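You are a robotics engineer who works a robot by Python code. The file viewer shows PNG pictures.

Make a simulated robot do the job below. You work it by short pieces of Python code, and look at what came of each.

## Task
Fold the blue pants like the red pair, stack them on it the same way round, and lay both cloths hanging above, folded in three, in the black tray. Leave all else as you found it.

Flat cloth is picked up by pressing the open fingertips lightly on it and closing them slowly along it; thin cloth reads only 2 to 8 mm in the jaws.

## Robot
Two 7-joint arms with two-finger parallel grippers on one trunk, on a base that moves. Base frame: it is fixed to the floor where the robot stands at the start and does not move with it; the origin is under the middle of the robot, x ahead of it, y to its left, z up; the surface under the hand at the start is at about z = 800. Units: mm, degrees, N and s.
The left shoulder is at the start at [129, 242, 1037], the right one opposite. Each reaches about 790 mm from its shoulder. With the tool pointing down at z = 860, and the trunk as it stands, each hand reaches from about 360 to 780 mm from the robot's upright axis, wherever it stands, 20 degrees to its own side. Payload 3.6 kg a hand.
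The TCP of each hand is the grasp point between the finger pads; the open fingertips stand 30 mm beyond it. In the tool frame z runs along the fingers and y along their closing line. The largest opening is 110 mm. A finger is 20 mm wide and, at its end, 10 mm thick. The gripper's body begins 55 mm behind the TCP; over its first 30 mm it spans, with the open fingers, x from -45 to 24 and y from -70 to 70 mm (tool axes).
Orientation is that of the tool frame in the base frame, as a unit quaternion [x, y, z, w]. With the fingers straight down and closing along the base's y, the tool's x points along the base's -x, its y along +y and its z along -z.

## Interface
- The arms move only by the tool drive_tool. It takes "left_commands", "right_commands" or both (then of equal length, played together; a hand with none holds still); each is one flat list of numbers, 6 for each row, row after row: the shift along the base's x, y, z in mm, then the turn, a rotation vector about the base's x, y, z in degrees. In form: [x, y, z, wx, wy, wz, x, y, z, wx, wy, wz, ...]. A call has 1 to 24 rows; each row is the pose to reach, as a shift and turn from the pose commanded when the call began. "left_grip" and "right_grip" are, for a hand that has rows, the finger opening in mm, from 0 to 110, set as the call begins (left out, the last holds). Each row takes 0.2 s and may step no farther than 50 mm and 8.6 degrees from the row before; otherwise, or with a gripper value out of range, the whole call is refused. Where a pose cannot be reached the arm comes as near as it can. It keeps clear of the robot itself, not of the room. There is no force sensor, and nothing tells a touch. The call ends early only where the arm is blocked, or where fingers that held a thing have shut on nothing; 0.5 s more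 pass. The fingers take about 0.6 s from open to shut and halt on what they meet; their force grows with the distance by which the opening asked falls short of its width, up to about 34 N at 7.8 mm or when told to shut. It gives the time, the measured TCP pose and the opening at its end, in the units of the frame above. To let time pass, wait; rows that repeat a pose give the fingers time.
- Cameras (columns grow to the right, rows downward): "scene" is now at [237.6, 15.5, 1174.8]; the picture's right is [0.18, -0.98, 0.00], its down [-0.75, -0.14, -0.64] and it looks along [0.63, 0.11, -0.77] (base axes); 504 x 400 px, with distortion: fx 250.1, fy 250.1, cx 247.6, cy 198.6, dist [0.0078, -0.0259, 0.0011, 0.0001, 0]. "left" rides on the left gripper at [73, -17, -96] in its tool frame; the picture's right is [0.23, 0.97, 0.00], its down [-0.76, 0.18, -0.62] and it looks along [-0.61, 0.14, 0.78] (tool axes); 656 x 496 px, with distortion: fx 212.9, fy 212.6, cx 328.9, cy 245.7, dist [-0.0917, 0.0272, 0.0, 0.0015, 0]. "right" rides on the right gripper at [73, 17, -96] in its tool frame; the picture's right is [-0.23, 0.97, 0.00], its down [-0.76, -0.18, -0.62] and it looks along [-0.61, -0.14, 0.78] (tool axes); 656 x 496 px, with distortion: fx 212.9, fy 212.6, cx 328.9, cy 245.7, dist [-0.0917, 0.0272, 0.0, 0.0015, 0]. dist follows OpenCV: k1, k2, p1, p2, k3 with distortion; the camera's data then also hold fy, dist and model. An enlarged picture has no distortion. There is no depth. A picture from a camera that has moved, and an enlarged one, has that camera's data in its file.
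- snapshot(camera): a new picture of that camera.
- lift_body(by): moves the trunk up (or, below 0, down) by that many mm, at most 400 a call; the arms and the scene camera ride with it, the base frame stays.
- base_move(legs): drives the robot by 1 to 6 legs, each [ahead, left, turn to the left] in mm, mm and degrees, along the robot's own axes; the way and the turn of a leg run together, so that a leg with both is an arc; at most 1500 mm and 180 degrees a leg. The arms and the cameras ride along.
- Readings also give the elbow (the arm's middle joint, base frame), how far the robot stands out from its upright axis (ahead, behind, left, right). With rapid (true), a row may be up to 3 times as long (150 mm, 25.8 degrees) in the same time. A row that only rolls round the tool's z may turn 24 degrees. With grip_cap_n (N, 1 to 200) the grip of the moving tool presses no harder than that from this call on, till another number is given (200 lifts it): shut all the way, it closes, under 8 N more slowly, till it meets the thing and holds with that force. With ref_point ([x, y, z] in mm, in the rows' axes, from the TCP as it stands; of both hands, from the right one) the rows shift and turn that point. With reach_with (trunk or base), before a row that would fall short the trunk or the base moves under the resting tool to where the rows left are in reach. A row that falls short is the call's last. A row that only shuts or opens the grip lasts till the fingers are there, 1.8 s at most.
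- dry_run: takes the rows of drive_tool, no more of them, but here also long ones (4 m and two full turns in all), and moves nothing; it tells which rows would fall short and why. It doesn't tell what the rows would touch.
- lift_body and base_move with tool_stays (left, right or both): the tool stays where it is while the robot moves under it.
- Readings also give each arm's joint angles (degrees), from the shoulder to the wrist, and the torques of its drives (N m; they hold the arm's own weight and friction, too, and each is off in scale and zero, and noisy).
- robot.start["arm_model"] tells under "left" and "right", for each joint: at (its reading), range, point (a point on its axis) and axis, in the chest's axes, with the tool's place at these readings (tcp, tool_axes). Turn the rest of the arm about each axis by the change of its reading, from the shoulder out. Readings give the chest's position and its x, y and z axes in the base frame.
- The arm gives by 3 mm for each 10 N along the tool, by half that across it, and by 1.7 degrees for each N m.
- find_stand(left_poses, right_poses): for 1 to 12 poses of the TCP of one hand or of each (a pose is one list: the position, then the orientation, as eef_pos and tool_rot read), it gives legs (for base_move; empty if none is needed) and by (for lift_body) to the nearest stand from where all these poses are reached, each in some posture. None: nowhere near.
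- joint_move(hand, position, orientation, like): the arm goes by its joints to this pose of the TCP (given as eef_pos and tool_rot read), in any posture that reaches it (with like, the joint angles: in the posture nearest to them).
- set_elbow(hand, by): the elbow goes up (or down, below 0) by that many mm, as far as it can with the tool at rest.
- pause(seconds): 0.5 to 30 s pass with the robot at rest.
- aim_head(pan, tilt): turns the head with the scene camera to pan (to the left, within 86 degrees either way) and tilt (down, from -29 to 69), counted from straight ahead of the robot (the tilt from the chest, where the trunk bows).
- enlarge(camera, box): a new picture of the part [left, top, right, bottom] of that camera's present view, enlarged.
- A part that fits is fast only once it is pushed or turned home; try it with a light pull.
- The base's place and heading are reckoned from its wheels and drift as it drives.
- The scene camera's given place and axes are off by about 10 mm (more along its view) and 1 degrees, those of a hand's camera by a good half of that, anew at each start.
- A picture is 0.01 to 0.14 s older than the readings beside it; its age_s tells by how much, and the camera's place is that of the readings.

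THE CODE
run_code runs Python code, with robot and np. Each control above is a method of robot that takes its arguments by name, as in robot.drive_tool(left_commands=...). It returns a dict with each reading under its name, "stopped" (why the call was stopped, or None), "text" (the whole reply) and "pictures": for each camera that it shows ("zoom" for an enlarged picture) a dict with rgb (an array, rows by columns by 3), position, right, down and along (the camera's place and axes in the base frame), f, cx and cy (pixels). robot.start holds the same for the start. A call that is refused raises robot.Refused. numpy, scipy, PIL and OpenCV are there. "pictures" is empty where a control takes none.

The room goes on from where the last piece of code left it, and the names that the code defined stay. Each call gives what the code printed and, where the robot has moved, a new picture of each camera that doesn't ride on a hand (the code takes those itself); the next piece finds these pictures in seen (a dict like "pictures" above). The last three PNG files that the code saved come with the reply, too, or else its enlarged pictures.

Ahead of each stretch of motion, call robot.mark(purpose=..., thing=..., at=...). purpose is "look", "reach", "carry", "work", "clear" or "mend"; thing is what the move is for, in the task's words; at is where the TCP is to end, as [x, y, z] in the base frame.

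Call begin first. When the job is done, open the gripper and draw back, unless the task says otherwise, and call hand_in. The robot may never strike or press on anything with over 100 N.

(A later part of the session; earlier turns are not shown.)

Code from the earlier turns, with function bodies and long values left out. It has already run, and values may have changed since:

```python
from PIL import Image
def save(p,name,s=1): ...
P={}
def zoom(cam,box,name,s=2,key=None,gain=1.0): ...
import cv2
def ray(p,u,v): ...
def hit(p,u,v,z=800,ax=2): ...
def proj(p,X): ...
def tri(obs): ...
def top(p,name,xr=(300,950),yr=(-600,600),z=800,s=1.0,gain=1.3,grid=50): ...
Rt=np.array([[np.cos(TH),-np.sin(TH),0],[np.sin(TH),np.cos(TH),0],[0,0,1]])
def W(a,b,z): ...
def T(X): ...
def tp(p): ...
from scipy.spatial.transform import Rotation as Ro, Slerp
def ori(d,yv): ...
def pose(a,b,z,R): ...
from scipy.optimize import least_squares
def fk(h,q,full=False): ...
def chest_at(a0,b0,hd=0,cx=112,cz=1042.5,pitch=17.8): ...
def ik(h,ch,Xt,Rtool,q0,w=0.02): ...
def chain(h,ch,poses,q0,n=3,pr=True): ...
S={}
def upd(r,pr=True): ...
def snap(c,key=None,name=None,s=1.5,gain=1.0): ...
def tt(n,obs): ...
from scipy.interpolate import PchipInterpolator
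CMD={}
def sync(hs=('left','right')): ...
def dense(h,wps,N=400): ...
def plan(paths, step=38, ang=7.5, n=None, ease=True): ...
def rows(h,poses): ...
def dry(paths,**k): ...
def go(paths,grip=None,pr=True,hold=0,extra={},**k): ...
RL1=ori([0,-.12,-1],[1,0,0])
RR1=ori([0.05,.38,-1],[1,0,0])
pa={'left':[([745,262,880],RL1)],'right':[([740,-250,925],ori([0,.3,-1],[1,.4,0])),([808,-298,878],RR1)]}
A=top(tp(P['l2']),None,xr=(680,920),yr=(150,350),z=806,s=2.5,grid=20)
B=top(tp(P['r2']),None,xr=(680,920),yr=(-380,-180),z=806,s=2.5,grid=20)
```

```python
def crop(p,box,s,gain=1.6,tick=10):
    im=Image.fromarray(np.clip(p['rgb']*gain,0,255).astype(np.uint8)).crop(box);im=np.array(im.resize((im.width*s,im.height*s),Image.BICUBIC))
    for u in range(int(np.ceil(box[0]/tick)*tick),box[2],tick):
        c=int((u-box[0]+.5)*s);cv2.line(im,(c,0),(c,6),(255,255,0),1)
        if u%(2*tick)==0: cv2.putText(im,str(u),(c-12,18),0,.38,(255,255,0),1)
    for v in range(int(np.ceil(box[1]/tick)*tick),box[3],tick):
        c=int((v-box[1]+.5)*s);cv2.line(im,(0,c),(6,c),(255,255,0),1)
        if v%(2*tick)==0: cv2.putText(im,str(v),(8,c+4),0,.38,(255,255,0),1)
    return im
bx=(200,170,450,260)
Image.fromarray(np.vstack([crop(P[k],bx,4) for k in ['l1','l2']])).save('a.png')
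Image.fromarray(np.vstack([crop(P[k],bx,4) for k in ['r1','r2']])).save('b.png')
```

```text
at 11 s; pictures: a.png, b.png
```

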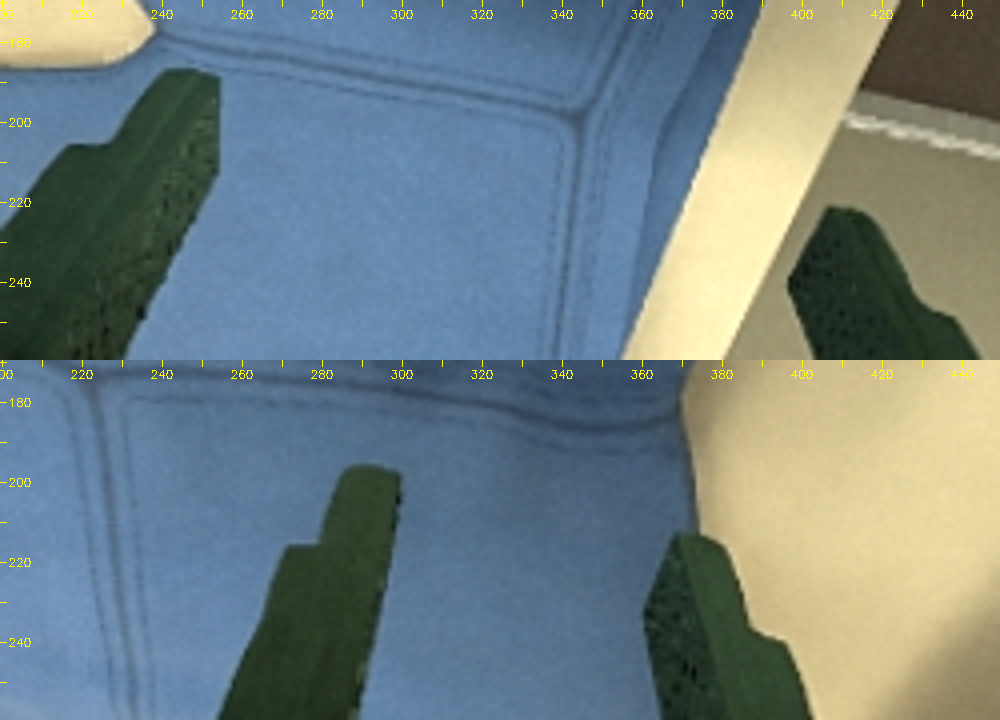

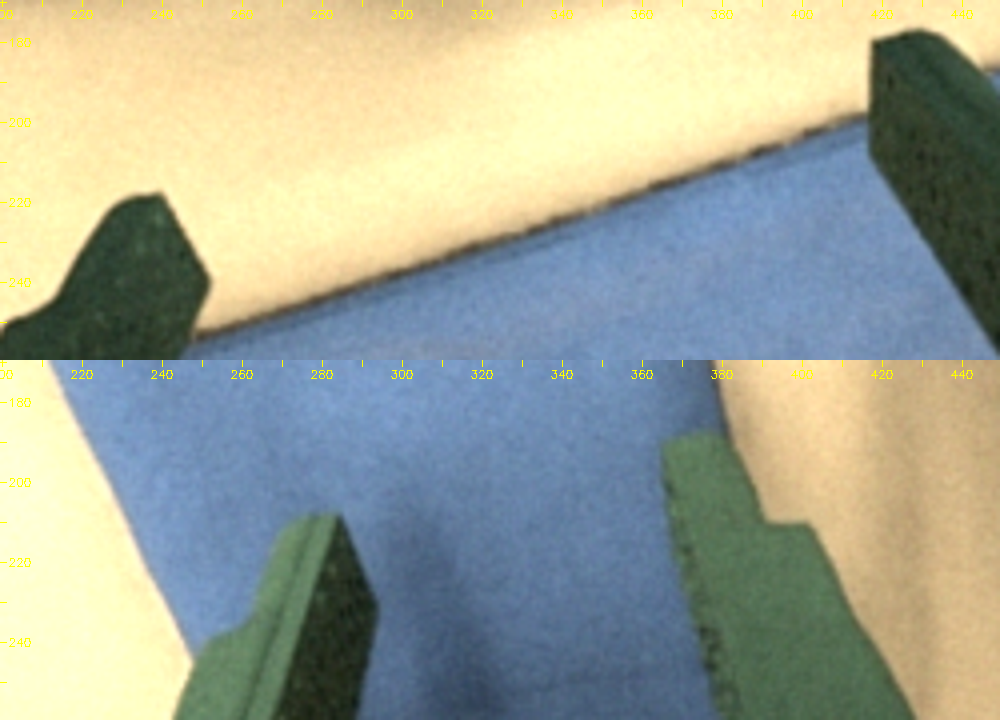

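```python
def px(x,y): return (200+x/4-.5,170+(y%360)/4-.5)
tips={'left':[((10,-55,30),px(219,77)),((-10,-55,30),px(220,174)),((10,55,30),px(828,206)),((-10,55,30),px(787,286)),((10,-24.1,30),px(400,473)),((10,24.1,30),px(676,533)),((-10,24.1,30),px(643,611))],
 'right':[((10,-55,30),px(162,192)),((-10,-55,30),px(212,283)),((10,55,30),px(872,42)),((-10,55,30),px(869,157)),((10,-24.1,30),px(339,513)),((-10,-24.1,30),px(378,606)),((10,24.1,30),px(662,443))]}
bolts={'left':[(309,431),(411,447),(631,477),(705,486)],'right':[(211,528),(309,520),(626,486),(782,461)]}
def tool_cam(h,p,r):
    Rl=Ro.from_quat(r[h+'_tool_rot']).as_matrix();o=np.array(r[h+'_eef_pos']);q=dict(p);q['position']=Rl.T@(p['position']-o)
    for k in ['right','down','along']:q[k]=Rl.T@p[k]
    return q
TC={h:tool_cam(h,P[h+'0'],robot.start) for h in ['left','right']}
def adj(p,c):
    M=np.stack([p['right'],p['down'],p['along']],1);q=dict(p);q['position']=p['position']+M@c[:3]
    M2=M@Ro.from_rotvec(np.radians(c[3:6])).as_matrix();q['right'],q['down'],q['along']=M2.T;return q
def res(v):
    o=[];y1,y2,zb,xb=v[12:16]
    for i,h in enumerate(['left','right']):
        c=v[6*i:6*i+6];q=adj(TC[h],c)
        for X,uv in tips[h]: o+=list(np.array(proj(q,X))-uv)
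        for y,uv in zip([-y1,-y2,y2,y1],bolts[h]): o+=list((np.array(proj(q,[xb,y,zb]))-(np.array(uv)/1.5-.2))*.7)
        o+=list(c[:3]/np.array([4,4,8]))+list(c[3:]/.5)
    o.append((xb-24)/1.)
    return np.array(o)
s=least_squares(res,np.r_[np.zeros(12),42,22,-60,24]);print(s.x,np.abs(s.fun).max(),s.fun.round(1))
CAL={'left':s.x[:6],'right':s.x[6:12]}
for k in list(P):
    pass
l2,r2=adj(P['l2'],CAL['left']),adj(P['r2'],CAL['right'])
A=top(tp(l2),None,xr=(680,920),yr=(150,350),z=808,s=2.5,grid=20)
B=top(tp(r2),None,xr=(680,920),yr=(-380,-180),z=808,s=2.5,grid=20)
Image.fromarray(np.hstack([A,B])).save('c.png')
l1,l0,r0,r1=adj(P['l1'],CAL['left']),adj(P['left0'],CAL['left']),adj(P['right0'],CAL['right']),adj(P['r1'],CAL['right'])
tt('waist far corner',[(l2,569/1.5,233/1.5),(l1,528/1.5,407/1.5)])
tt('waist centre',[(l2,333/1.5,262/1.5),(l1,516/1.5,299/1.5),(l0,581/1.5,381/1.5)])
tt('crotch',[(l0,448/1.5,373/1.5),(r0,877/1.5,311/1.5),(l1,358/1.5,266/1.5),(r1,806/1.5,213/1.5)])
for z in [795,800,805]:
    print(z,[T(hit(l2,u/1.5,v/1.5,z))[1].round(1) for u,v in [(400,76),(600,137),(840,219)]],[T(hit(l1,u/1.5,v/1.5,z))[1].round(1) for u,v in [(762,0),(622,286),(549,435)]],[T(hit(l0,u/1.5,v/1.5,z))[1].round(1) for u,v in [(794,84),(692,300)]])
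print('wall',[T(hit(r2,u/1.5,v/1.5,800)) for u,v in [(680,100),(700,350)]],T(hit(l2,740/1.5,337/1.5,800)))
```

```text
[ -2.1   0.5  -6.9  -0.4  -0.   -0.   -0.4   0.4  12.8  -0.1   0.5  -0.   44.3  24.1 -63.1  23.4] 1.7436341209851776 [ 0.4 -0.3 -0.4  0.8  0.9 -0.6 -0.   0.3  0.9 -0.2 -0.6 -1.  -1.2  1.7 -0.2 -0.2  0.1  0.1 -0.1 -0.1  0.1 -0.2 -0.5  0.1 -0.9 -0.9 -0.  -0.1 -0.3
 -0.8  0.6  0.6  0.1 -0.7  0.1  0.7  0.9 -1.2  1.4  1.6 -1.2 -0.3 -0.4  0.3  0.   0.1  0.1 -0.4 -0.4  0.2 -0.1  0.1  1.6 -0.3  1.  -0.  -0.6]
waist far corner [770.4 294.  810.8] [1.5 1.5]
waist centre [647.3 249.2 810.4] [2.8 0.1 2.9]
crotch [646.2 116.1 802.4] [1.9 3.4 2.3 1.4]
795 [np.float64(335.7), np.float64(334.4), np.float64(333.9)] [np.float64(338.6), np.float64(339.3), np.float64(340.7)] [np.float64(338.8), np.float64(338.9)]
800 [np.float64(336.1), np.float64(334.8), np.float64(334.3)] [np.float64(336.1), np.float64(336.8), np.float64(338.1)] [np.float64(335.2), np.float64(335.3)]
805 [np.float64(336.5), np.float64(335.3), np.float64(334.8)] [np.float64(333.5), np.float64(334.2), np.float64(335.4)] [np.float64(331.6), np.float64(331.6)]
wall [array([ 920.4, -208.6,  800. ]), array([ 922.4, -339.4,  800. ])] [921.8 251.8 800. ]
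at 11 s; pictures: c.png
```

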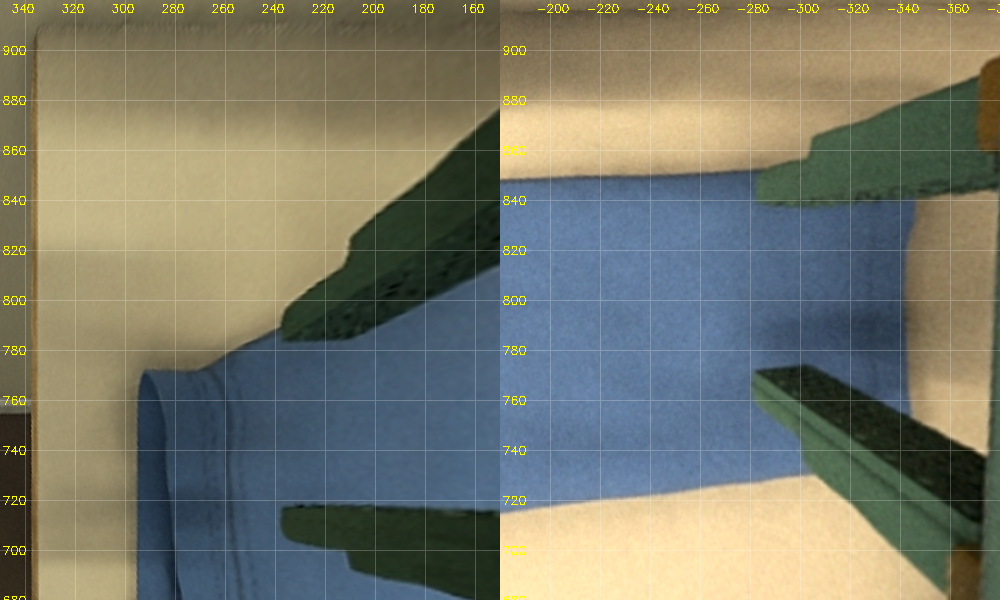

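```python
def snap(c,key=None,name=None,s=1.5,gain=1.0):
    p=robot.snapshot(camera=c)['pictures'][c]
    if c in CAL: p=adj(p,CAL[c])
    if key:P[key]=p
    if name:
        q=dict(p);q['rgb']=np.clip(p['rgb']*gain,0,255);save(q,name,s)
    return p
def zoom(cam,box,name,s=2,key=None,gain=1.0):
    p=robot.enlarge(camera=cam,box=box)['pictures']['zoom']
    if cam in CAL: p=adj(p,CAL[cam])
    if key: P[key]=p
    q=dict(p); q['rgb']=np.clip(p['rgb']*gain,0,255)
    if name: save(q,name,s)
    return p
def jac(h):
    q=np.array(S[h+'_joint angles']);Rc=np.array(S['chest axes']).T;X0=fk(h,q)[0]
    return np.stack([Rt.T@Rc@(fk(h,q+np.eye(7)[i]*.1)[0]-X0)/np.radians(.1)/1000 for i in range(7)],1)
def err():
    for h in CMD: print(h,'meas-cmd',T(S[h+'_eef_pos'])-CMD[h][0],'tq',S[h+'_joint torques'],'Jz',np.round(jac(h)[2],2).tolist())
go({'left':[([761,262,850],RL1),([762,262,831],RL1)],'right':[([830,-310,853],RR1),([831.5,-311,832.5],RR1)]},step=16)
err()
zoom('left',[230,130,440,290],'a.png',s=1.4,gain=1.5);zoom('right',[230,130,440,290],'b.png',s=1.4,gain=1.5);
```

```text
t 12.8 stopped: None base [125.3 -12.9] -0.2 chest [ 235.8  -15.4 1042.8] pitch 17.8
  left [761.4 262.5 833.8] z [-0.0, -0.12, -0.99] y [1.0, -0.0, -0.0] grip 48.2 q [84.0, 37.0, -50.0, 76.0, 119.0, -132.0, -11.0] el [505. 395. 946.]
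  right [ 830.4 -311.1  834. ] z [0.04, 0.35, -0.93] y [1.0, -0.02, 0.04] grip 48.2 q [108.0, 31.0, -99.0, 41.0, -91.0, 95.0, -112.0] el [ 534. -396. 1035.]
left meas-cmd [-0.6  0.5  2.8] tq [14.17, 0.66, 4.31, 1.05, 0.02, 0.03, 0.03] Jz [0.5, 0.02, 0.27, 0.13, 0.02, 0.02, -0.0]
right meas-cmd [-1.1 -0.1  1.5] tq [19.26, -0.7, 5.48, -1.04, 0.32, -0.09, 0.02] Jz [0.58, -0.0, 0.26, -0.03, 0.07, 0.02, -0.0]
at 13 s; pictures: scene, a.png, b.png
```

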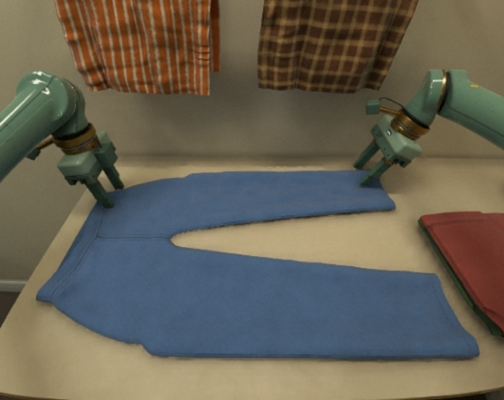

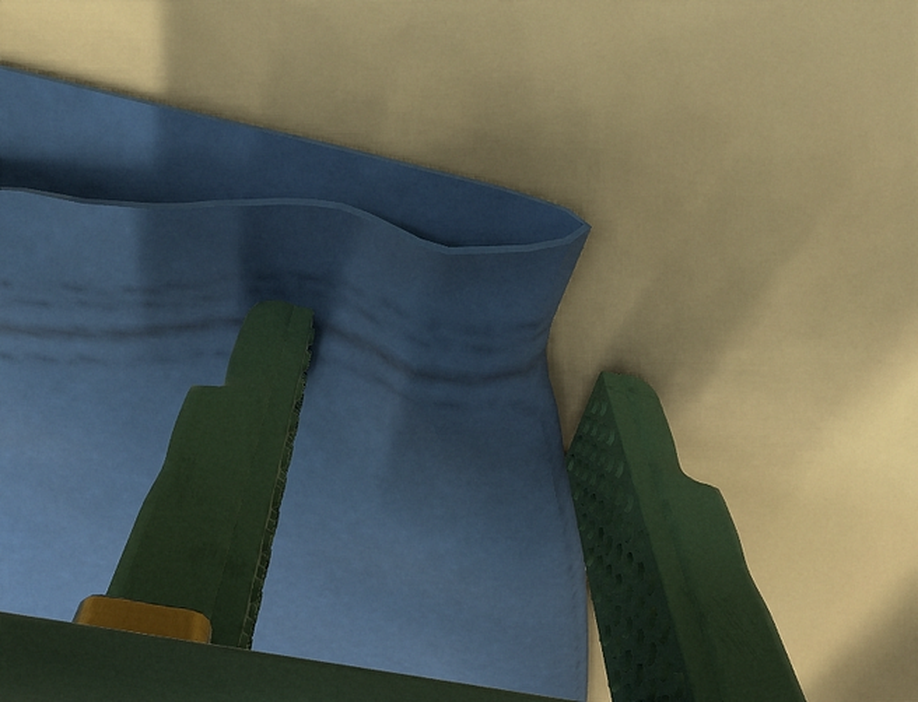

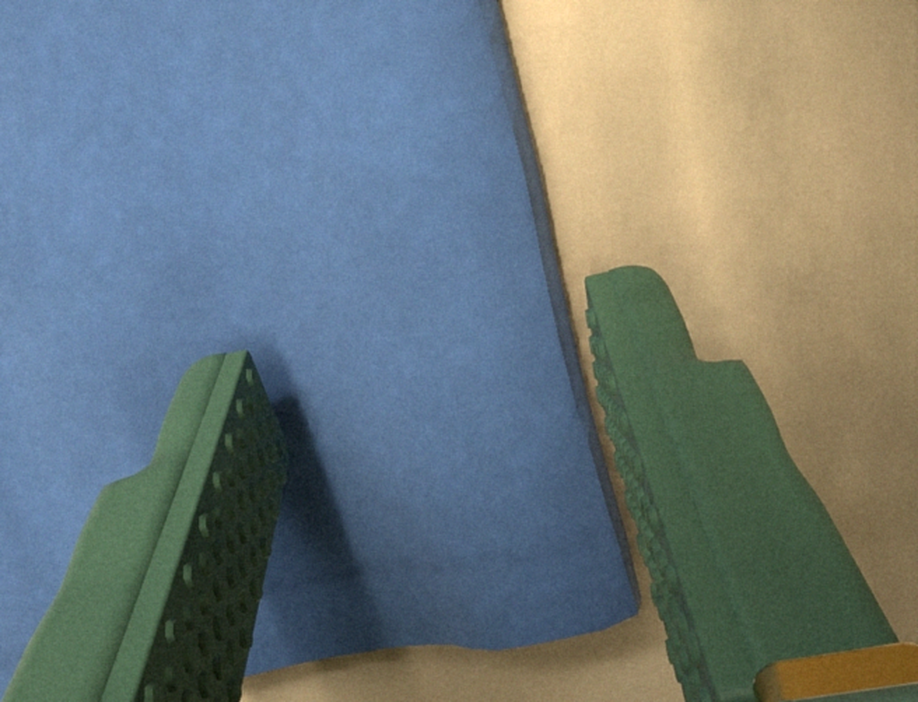

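```python
go({'right':[([831.5,-311,829],RR1)]})
err()
zoom('right',[230,130,440,290],'b.png',s=1.4,gain=1.5);
```

```text
t 13.6 stopped: None base [125.3 -12.9] -0.2 chest [ 236.   -15.4 1042.6] pitch 17.8
  left [761.5 262.4 833.7] z [-0.0, -0.12, -0.99] y [1.0, -0.0, -0.0] grip 48.5 q [84.0, 37.0, -50.0, 76.0, 119.0, -132.0, -11.0] el [505. 395. 946.]
  right [ 830.2 -310.5  829.9] z [0.04, 0.35, -0.93] y [1.0, -0.02, 0.04] grip 48.2 q [108.0, 31.0, -99.0, 41.0, -91.0, 94.0, -112.0] el [ 534. -396. 1033.]
left meas-cmd [-0.5  0.4  2.7] tq [13.8, 0.92, 4.51, 1.54, -0.1, 0.14, -0.01] Jz [0.5, 0.02, 0.27, 0.13, 0.02, 0.02, -0.0]
right meas-cmd [-1.3  0.5  0.9] tq [18.31, -0.42, 5.59, -0.86, 0.21, -0.05, -0.06] Jz [0.58, -0.0, 0.26, -0.03, 0.06, 0.02, -0.0]
at 14 s; pictures: scene, b.png
```

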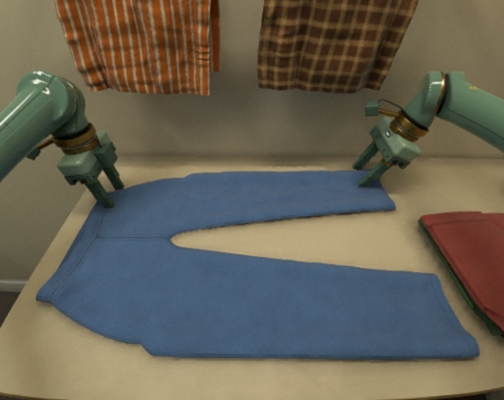

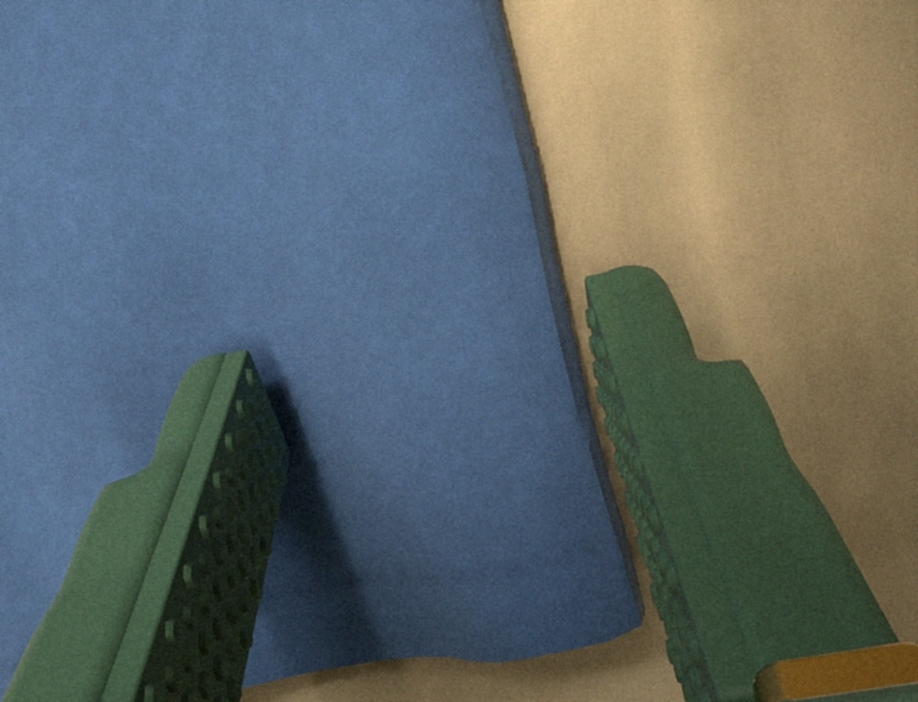

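```python
go({'right':[([831.5,-311,825.5],RR1)]})
err()
zoom('right',[230,130,440,290],'b.png',s=1.4,gain=1.5);
```

```text
t 14.3 stopped: None base [125.3 -12.9] -0.2 chest [ 235.8  -15.3 1042.7] pitch 17.8
  left [761.5 262.4 833.8] z [-0.0, -0.12, -0.99] y [1.0, -0.0, -0.0] grip 48.2 q [84.0, 37.0, -50.0, 76.0, 119.0, -132.0, -11.0] el [505. 395. 946.]
  right [ 830.6 -311.3  827.3] z [0.04, 0.35, -0.93] y [1.0, -0.02, 0.04] grip 48.2 q [108.0, 31.0, -99.0, 41.0, -91.0, 94.0, -112.0] el [ 534. -395. 1032.]
left meas-cmd [-0.5  0.4  2.8] tq [13.9, 1.13, 4.72, 1.49, -0.02, 0.11, -0.02] Jz [0.51, 0.02, 0.27, 0.13, 0.02, 0.02, -0.0]
right meas-cmd [-0.9 -0.3  1.8] tq [17.75, -1.71, 5.03, -1.48, 0.1, 0.0, -0.1] Jz [0.58, -0.0, 0.25, -0.03, 0.07, 0.02, -0.0]
at 14 s; pictures: scene, b.png
```

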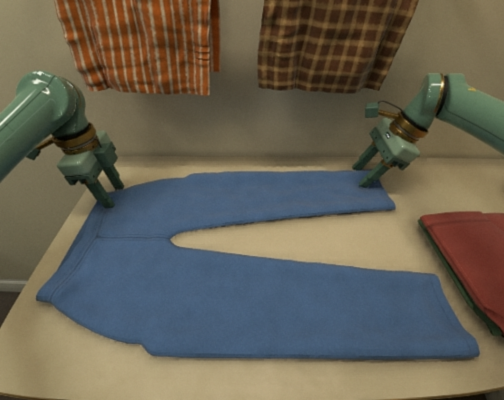

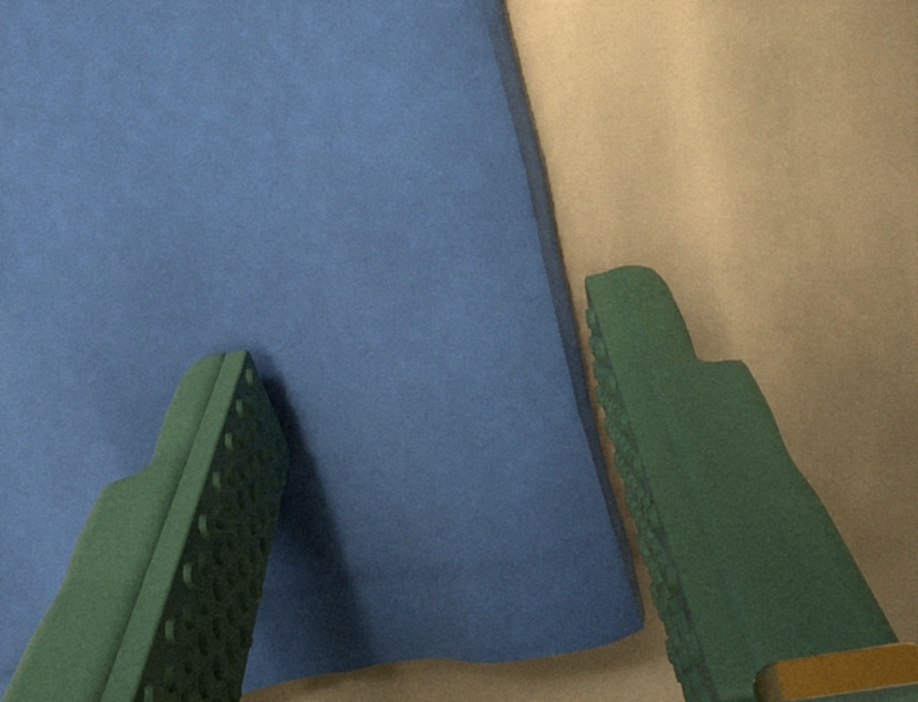

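```python
go({'left':[([762,262,831.3],RL1)],'right':[([831.5,-311,824.5],RR1)]},grip={'left':0,'right':0},hold=4,extra={'grip_cap_n':30})
err()
zoom('left',[230,130,440,290],'a.png',s=1.4,gain=1.5);zoom('right',[230,130,440,290],'b.png',s=1.4,gain=1.5);
```

```text
t 15.9 stopped: None base [125.3 -12.9] -0.2 chest [ 235.6  -15.3 1042.7] pitch 17.8
  left [761.3 261.4 834.7] z [-0.0, -0.12, -0.99] y [1.0, -0.0, -0.0] grip 6.0 q [84.0, 37.0, -50.0, 76.0, 119.0, -132.0, -11.0] el [505. 394. 946.]
  right [ 830.7 -310.7  827.5] z [0.05, 0.36, -0.93] y [1.0, -0.02, 0.04] grip 3.5 q [108.0, 31.0, -99.0, 41.0, -91.0, 94.0, -112.0] el [ 534. -395. 1032.]
left meas-cmd [-0.7 -0.6  3.4] tq [13.7, 1.8, 4.56, 1.17, -0.18, -0.08, 0.0] Jz [0.51, 0.02, 0.28, 0.13, 0.02, 0.02, -0.0]
right meas-cmd [-0.8  0.3  3. ] tq [16.69, -0.86, 3.86, -1.36, -0.22, -0.23, -0.04] Jz [0.58, -0.0, 0.25, -0.03, 0.07, 0.02, -0.0]
at 16 s; pictures: scene, a.png, b.png
```

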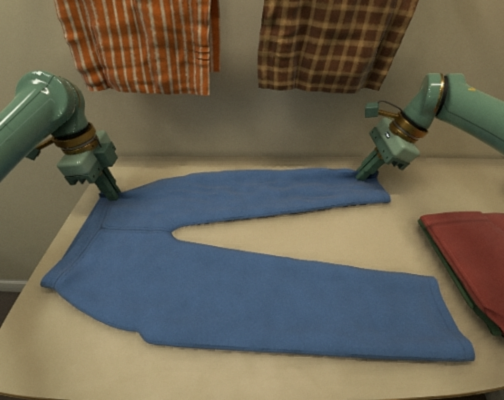

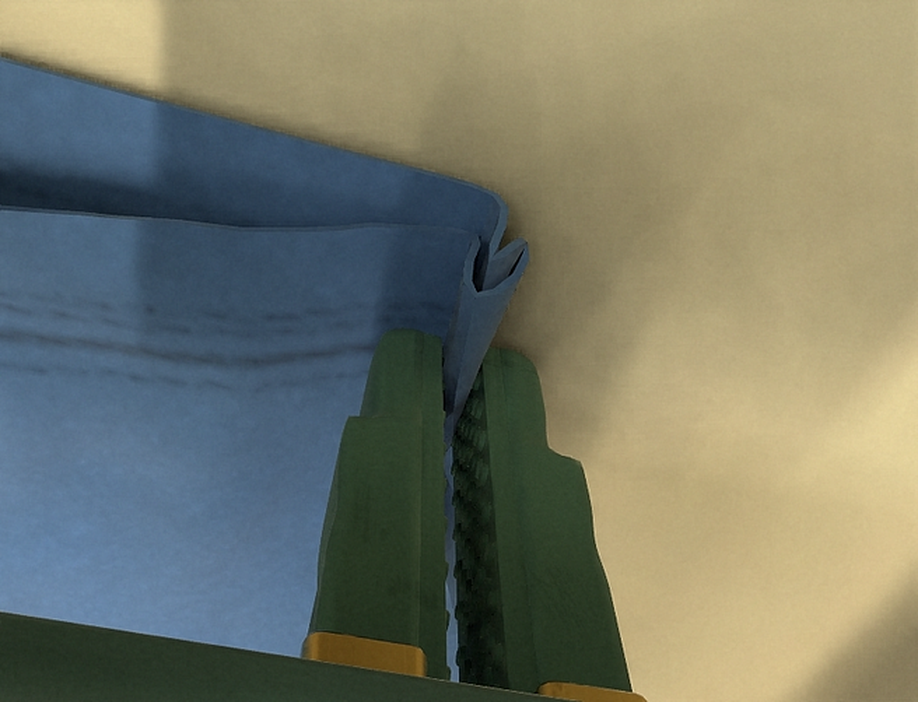

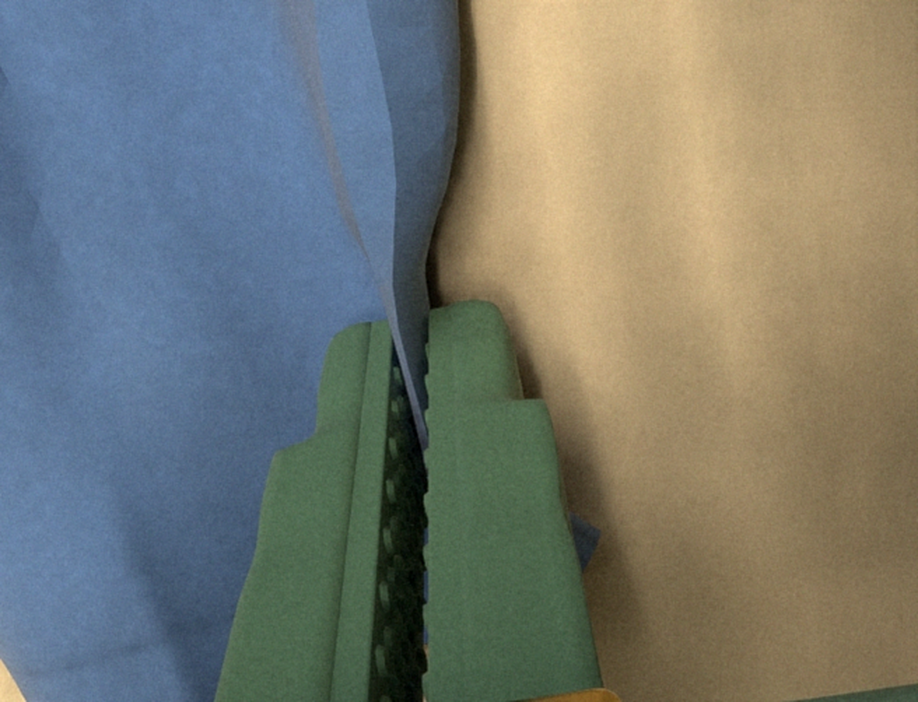

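```python
snap('scene','s3');top(tp(P['s3']),'a.png',xr=(380,950),yr=(-450,400),z=806,s=1.4);
snap('left','l3','b.png');snap('right','r3','c.png');
```

```text
at 16 s; pictures: a.png, b.png, c.png
```

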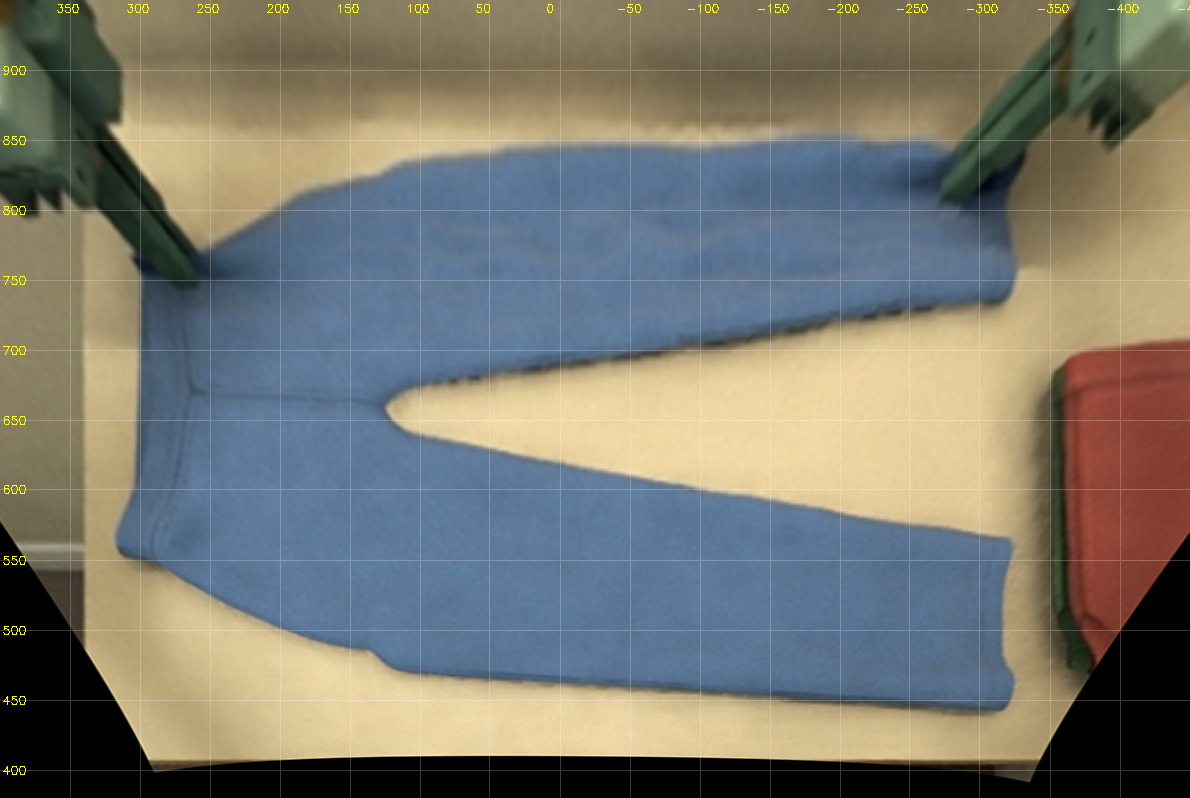

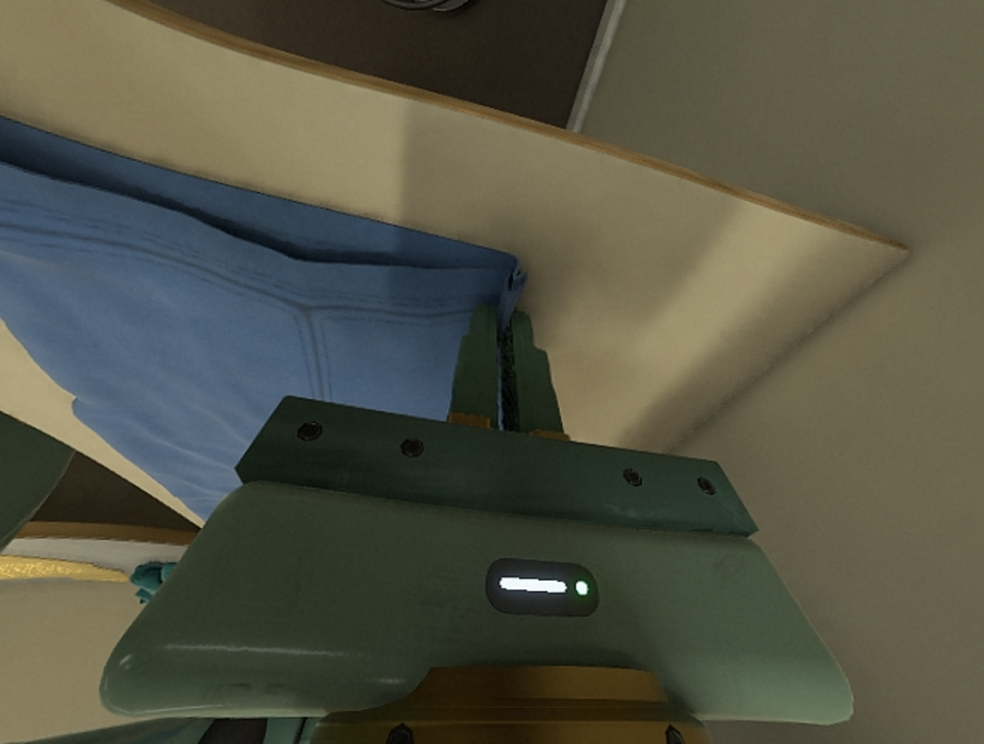

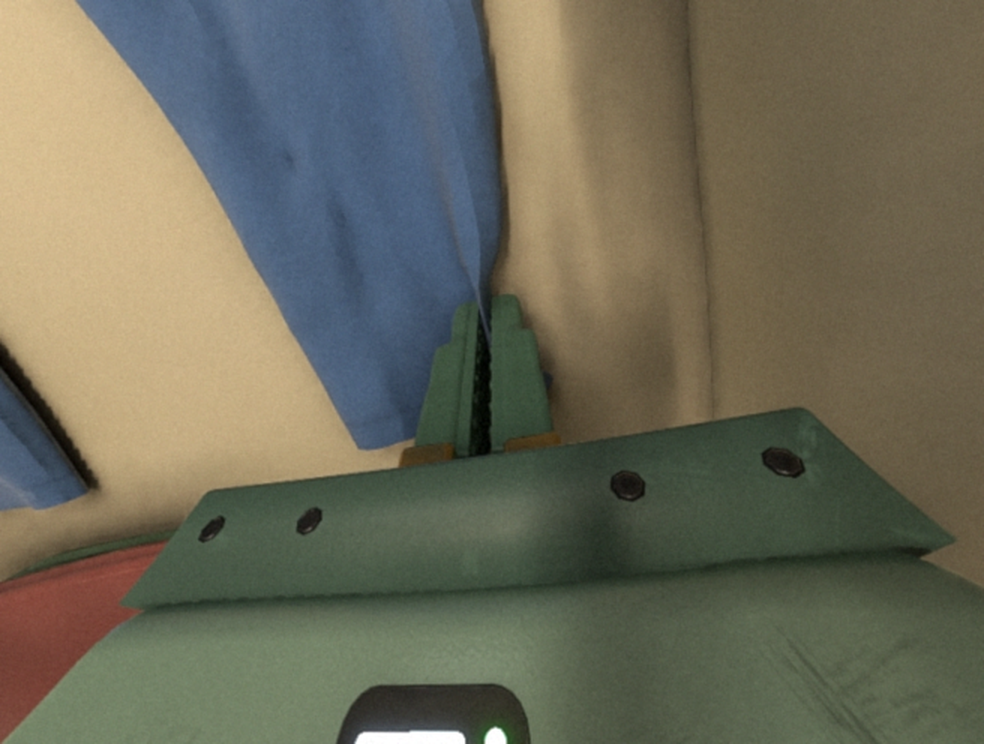

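```python
def tip(X,R,d=30): 
    return (np.array(X,float)-d*(Rt.T@R.as_matrix())[:,2],R)
def tipnow(h): 
    X,R=CMD[h];return X+30*(Rt.T@R.as_matrix())[:,2]
print(tipnow('left'),tipnow('right'))
def oL(t): return ori([np.tan(np.radians(t)),-.12,-1],[1,0,0])
def oR(t): return ori([np.tan(np.radians(t)),.38,-1],[1,0,0])
pa={'left':[tip([753,258,832],oL(0)),tip([722,258,868],oL(0)),tip([668,258,888],oL(5))],
    'right':[tip([815,-299,858],oR(3)),tip([760,-298,925],oR(3)),tip([660,-298,955],oR(6))]}
dry(pa,step=25)
robot.mark(purpose='work',thing='blue pants: fold leg onto leg',at=list(W(660,-309,983)))
go(pa,step=25)
snap('left','l4','b.png');snap('right','r4','c.png');snap('scene','s4','a.png',2);
```

```text
[762.  258.4 801.5] [ 832.9 -300.4  796.5]
12 rows: every row is in reach
t 19.0 stopped: None base [125.3 -12.9] -0.2 chest [ 236.2  -15.6 1042.6] pitch 17.8
  left [664.7 261.  918.5] z [0.08, -0.12, -0.99] y [1.0, 0.01, 0.08] grip 5.0 q [91.0, 55.0, -55.0, 108.0, 136.0, -132.0, 8.0] el [452. 467. 997.]
  right [ 656.5 -308.2  983.9] z [0.09, 0.35, -0.93] y [1.0, -0.03, 0.09] grip 3.5 q [131.0, 64.0, -97.0, 102.0, -96.0, 101.0, -82.0] el [ 400. -527. 1098.]
at 20 s; pictures: scene, b.png, c.png, a.png
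```

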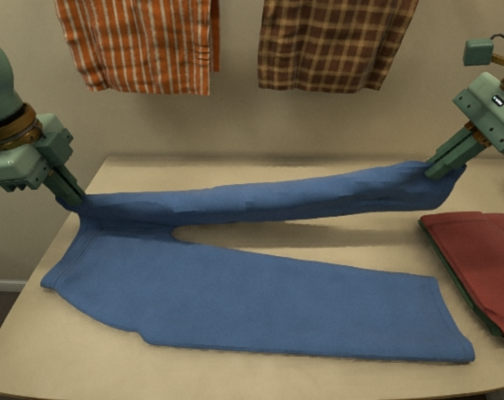

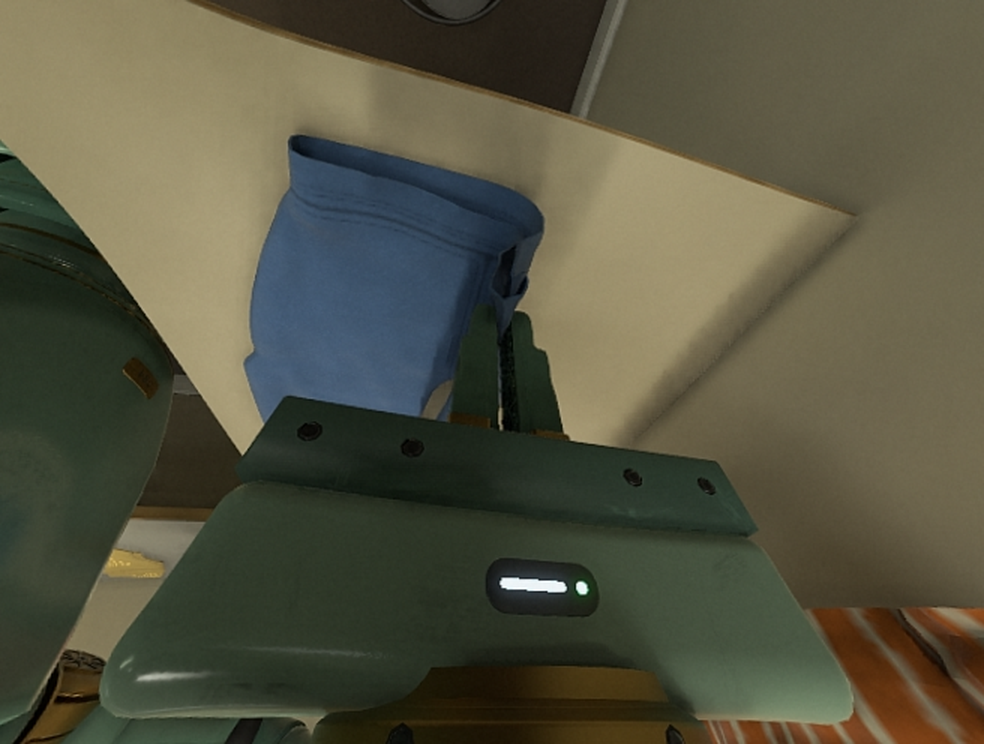

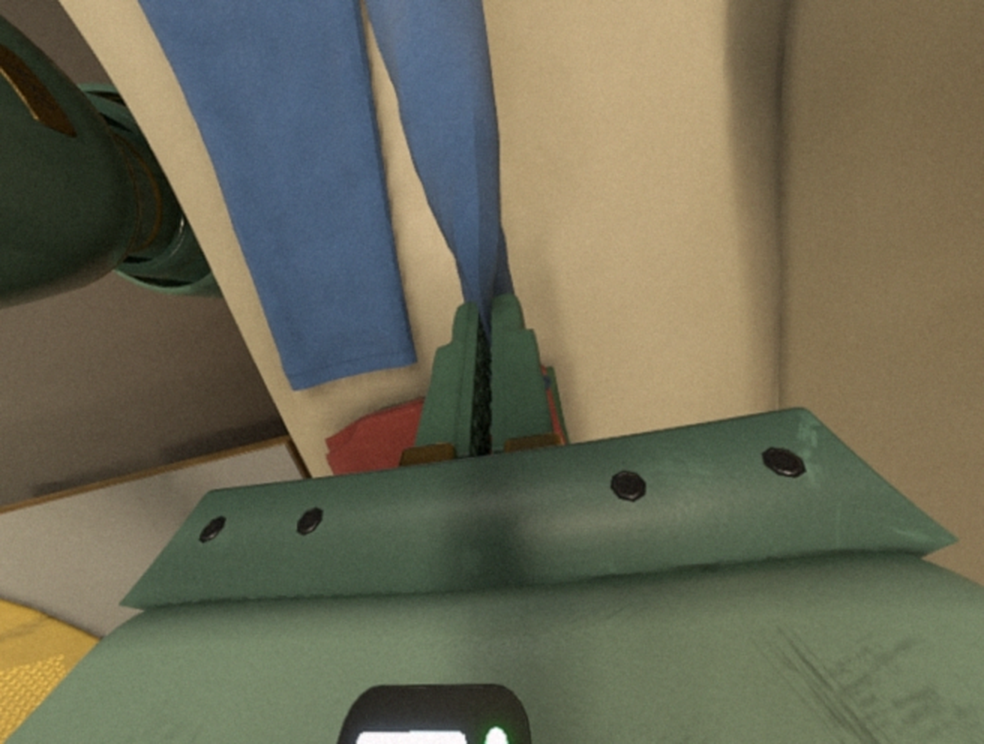

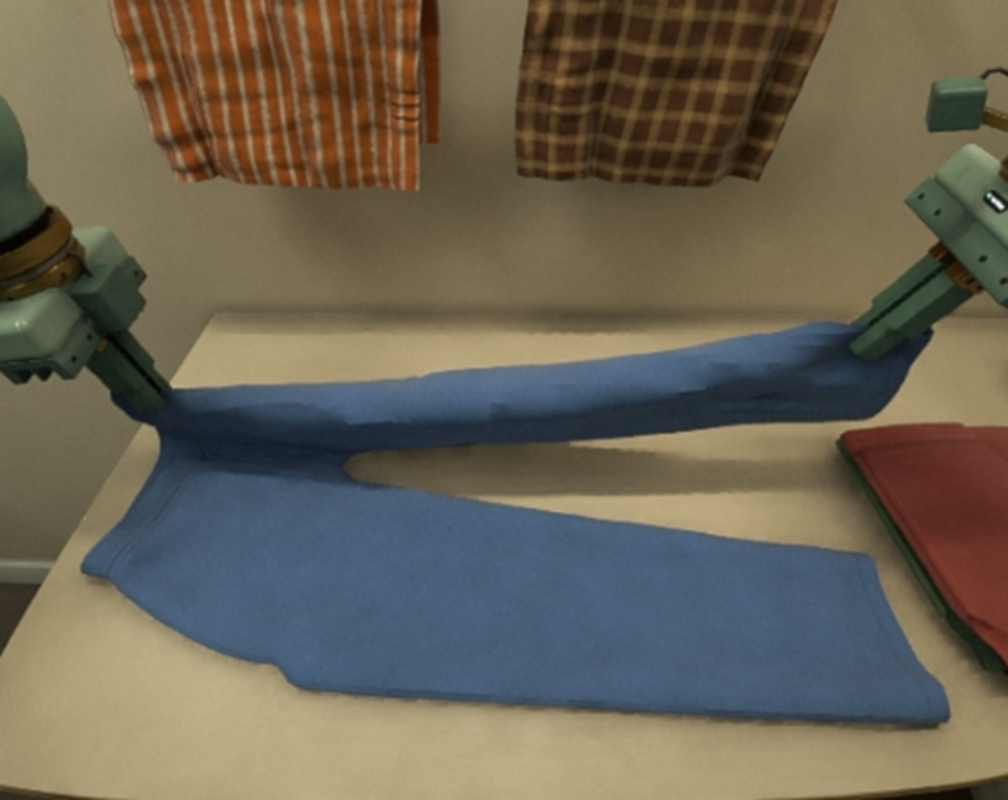

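```python
r=upd(robot.base_move(legs=[[-125,0,0]],tool_stays='both'))
sync()
snap('left','l5','b.png');snap('right','r5','c.png');snap('scene','s5');
A=top(tp(P['s5']),None,xr=(380,800),yr=(-450,400),z=806,s=1.2)
B=top(tp(P['l5']),None,xr=(380,800),yr=(-450,400),z=806,s=1.2)
C=top(tp(P['r5']),None,xr=(380,800),yr=(-450,400),z=806,s=1.2)
Image.fromarray(np.vstack([A,B,C])).save('a.png')
```

```text
t 23.4 stopped: None base [  2.3 -14.3] -0.6 chest [ 112.6  -15.3 1042.6] pitch 17.8
  left [666.3 260.2 917.8] z [0.08, -0.12, -0.99] y [1.0, 0.01, 0.08] grip 5.0 q [95.0, 35.0, -52.0, 70.0, 124.0, -136.0, -9.0] el [400. 383. 997.]
  right [ 658.3 -309.4  983.3] z [0.09, 0.35, -0.93] y [1.0, -0.03, 0.09] grip 3.5 q [126.0, 43.0, -99.0, 64.0, -95.0, 104.0, -100.0] el [ 364. -450. 1111.]
at 24 s; pictures: scene, b.png, c.png, a.png
```

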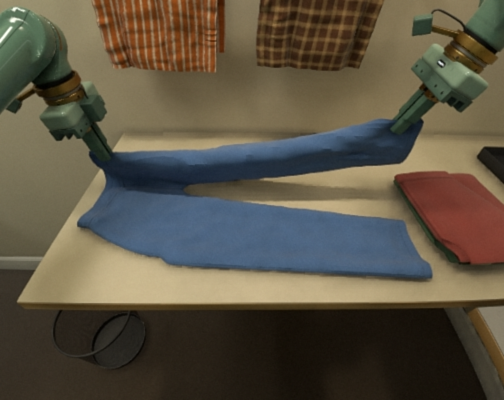

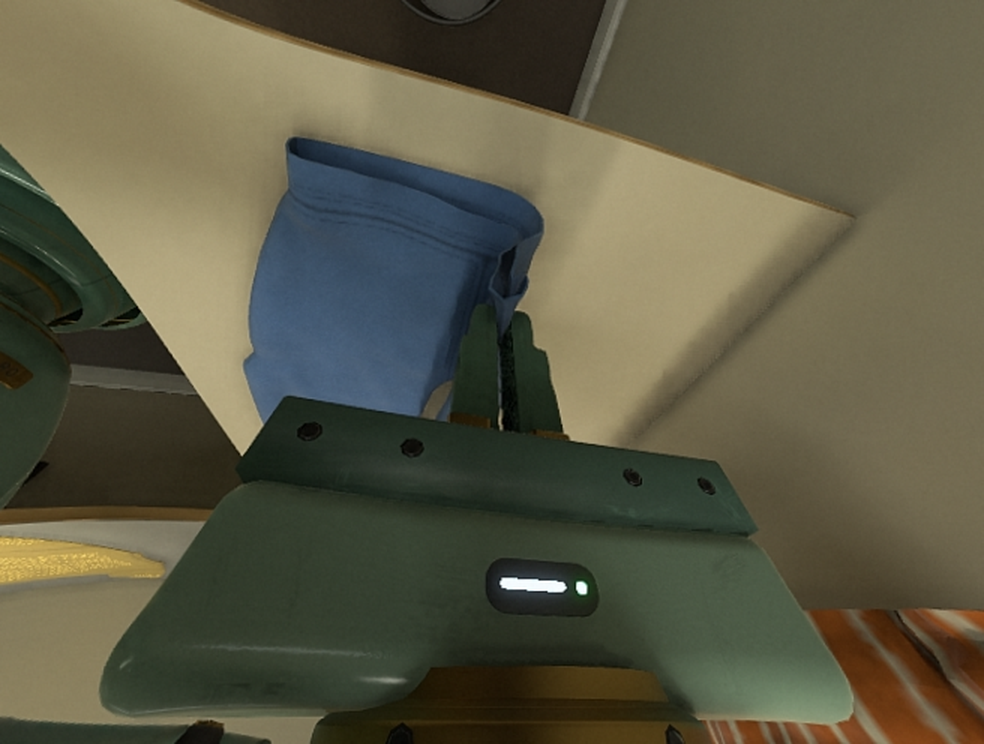

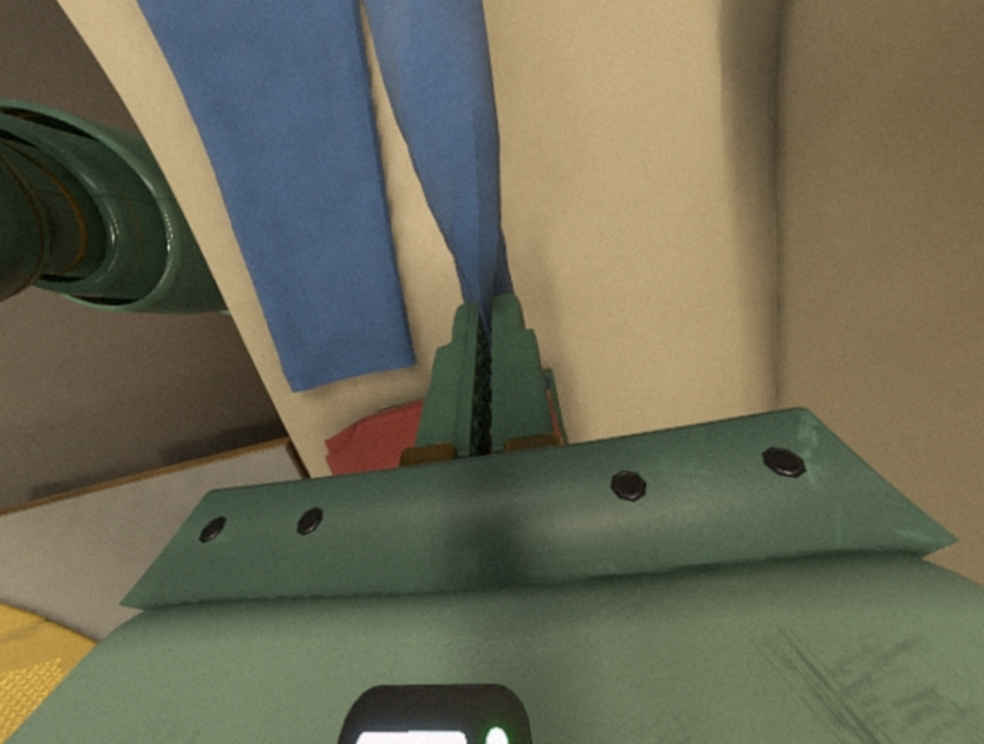

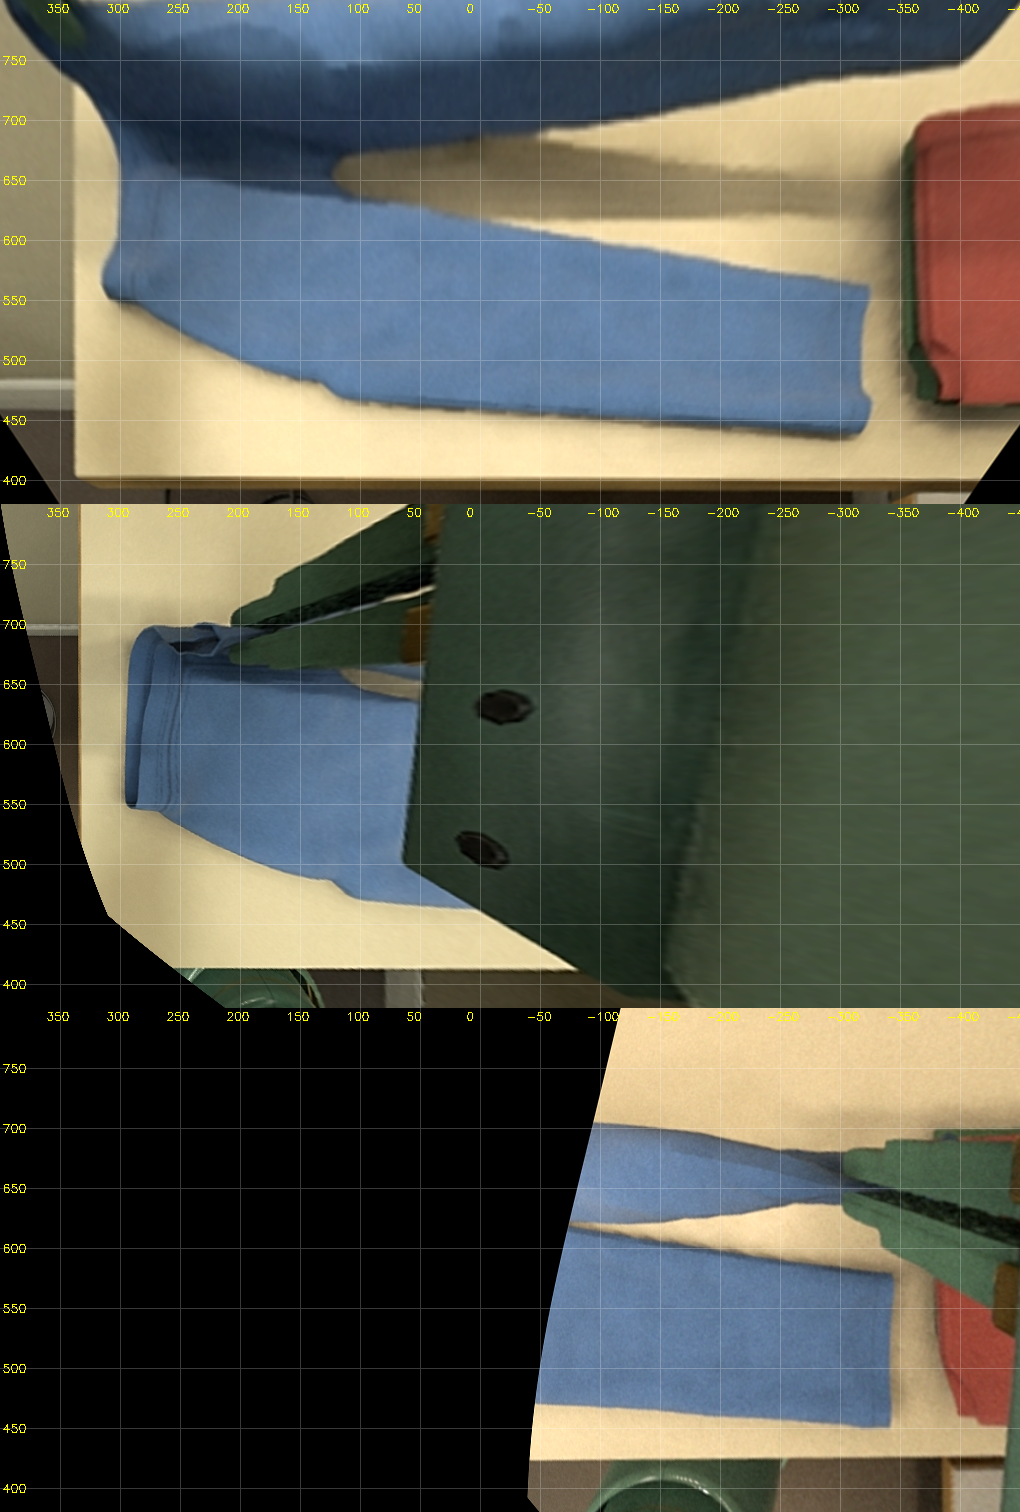

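```python
def oT(t,s): # forward tilt t about b after a sideways lean s
    R0=ori([0,s,-1],[1,0,0]);return Ro.from_rotvec(Rt@np.array([0,-np.radians(t),0]))*R0
pa={'left':[tip([640,258,884],oT(17,-.12)),tip([612,258,868],oT(29,-.12)),tip([592,258,843],oT(39,-.12)),tip([582,258,817],oT(45,-.12))],
    'right':[tip([600,-299,935],oT(17,.38)),tip([550,-299,897],oT(28,.38)),tip([513,-298,855],oT(37,.38)),tip([492,-297,816],oT(42,.38))]}
dry(pa,step=25)
```

```text
11 rows: every row is in reach
at 24 s; pictures: scene
```

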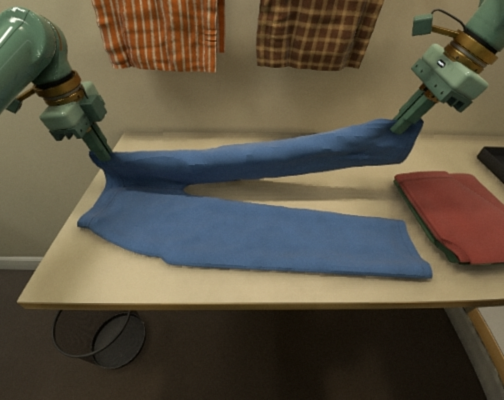

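```python
robot.mark(purpose='work',thing='blue pants: fold leg onto leg',at=list(W(*pa['right'][-1][0])))
go(pa,step=25)
snap('left','l6','b.png');snap('right','r6','c.png');snap('scene','s6','a.png',2);
```

```text
t 27.2 stopped: None base [  2.3 -14.3] -0.6 chest [ 111.9  -15.2 1043.4] pitch 17.7
  left [560.5 261.6 838.3] z [0.7, -0.12, -0.7] y [0.71, 0.0, 0.71] grip 4.8 q [44.0, 59.0, -30.0, 130.0, 64.0, -87.0, -15.0] el [234. 486. 896.]
  right [ 472.7 -307.   837.1] z [0.62, 0.36, -0.69] y [0.74, 0.0, 0.67] grip 3.5 q [103.0, 91.0, -102.0, 140.0, -138.0, 43.0, -47.0] el [ 148. -570. 1030.]
at 29 s; pictures: scene, b.png, c.png, a.png
```

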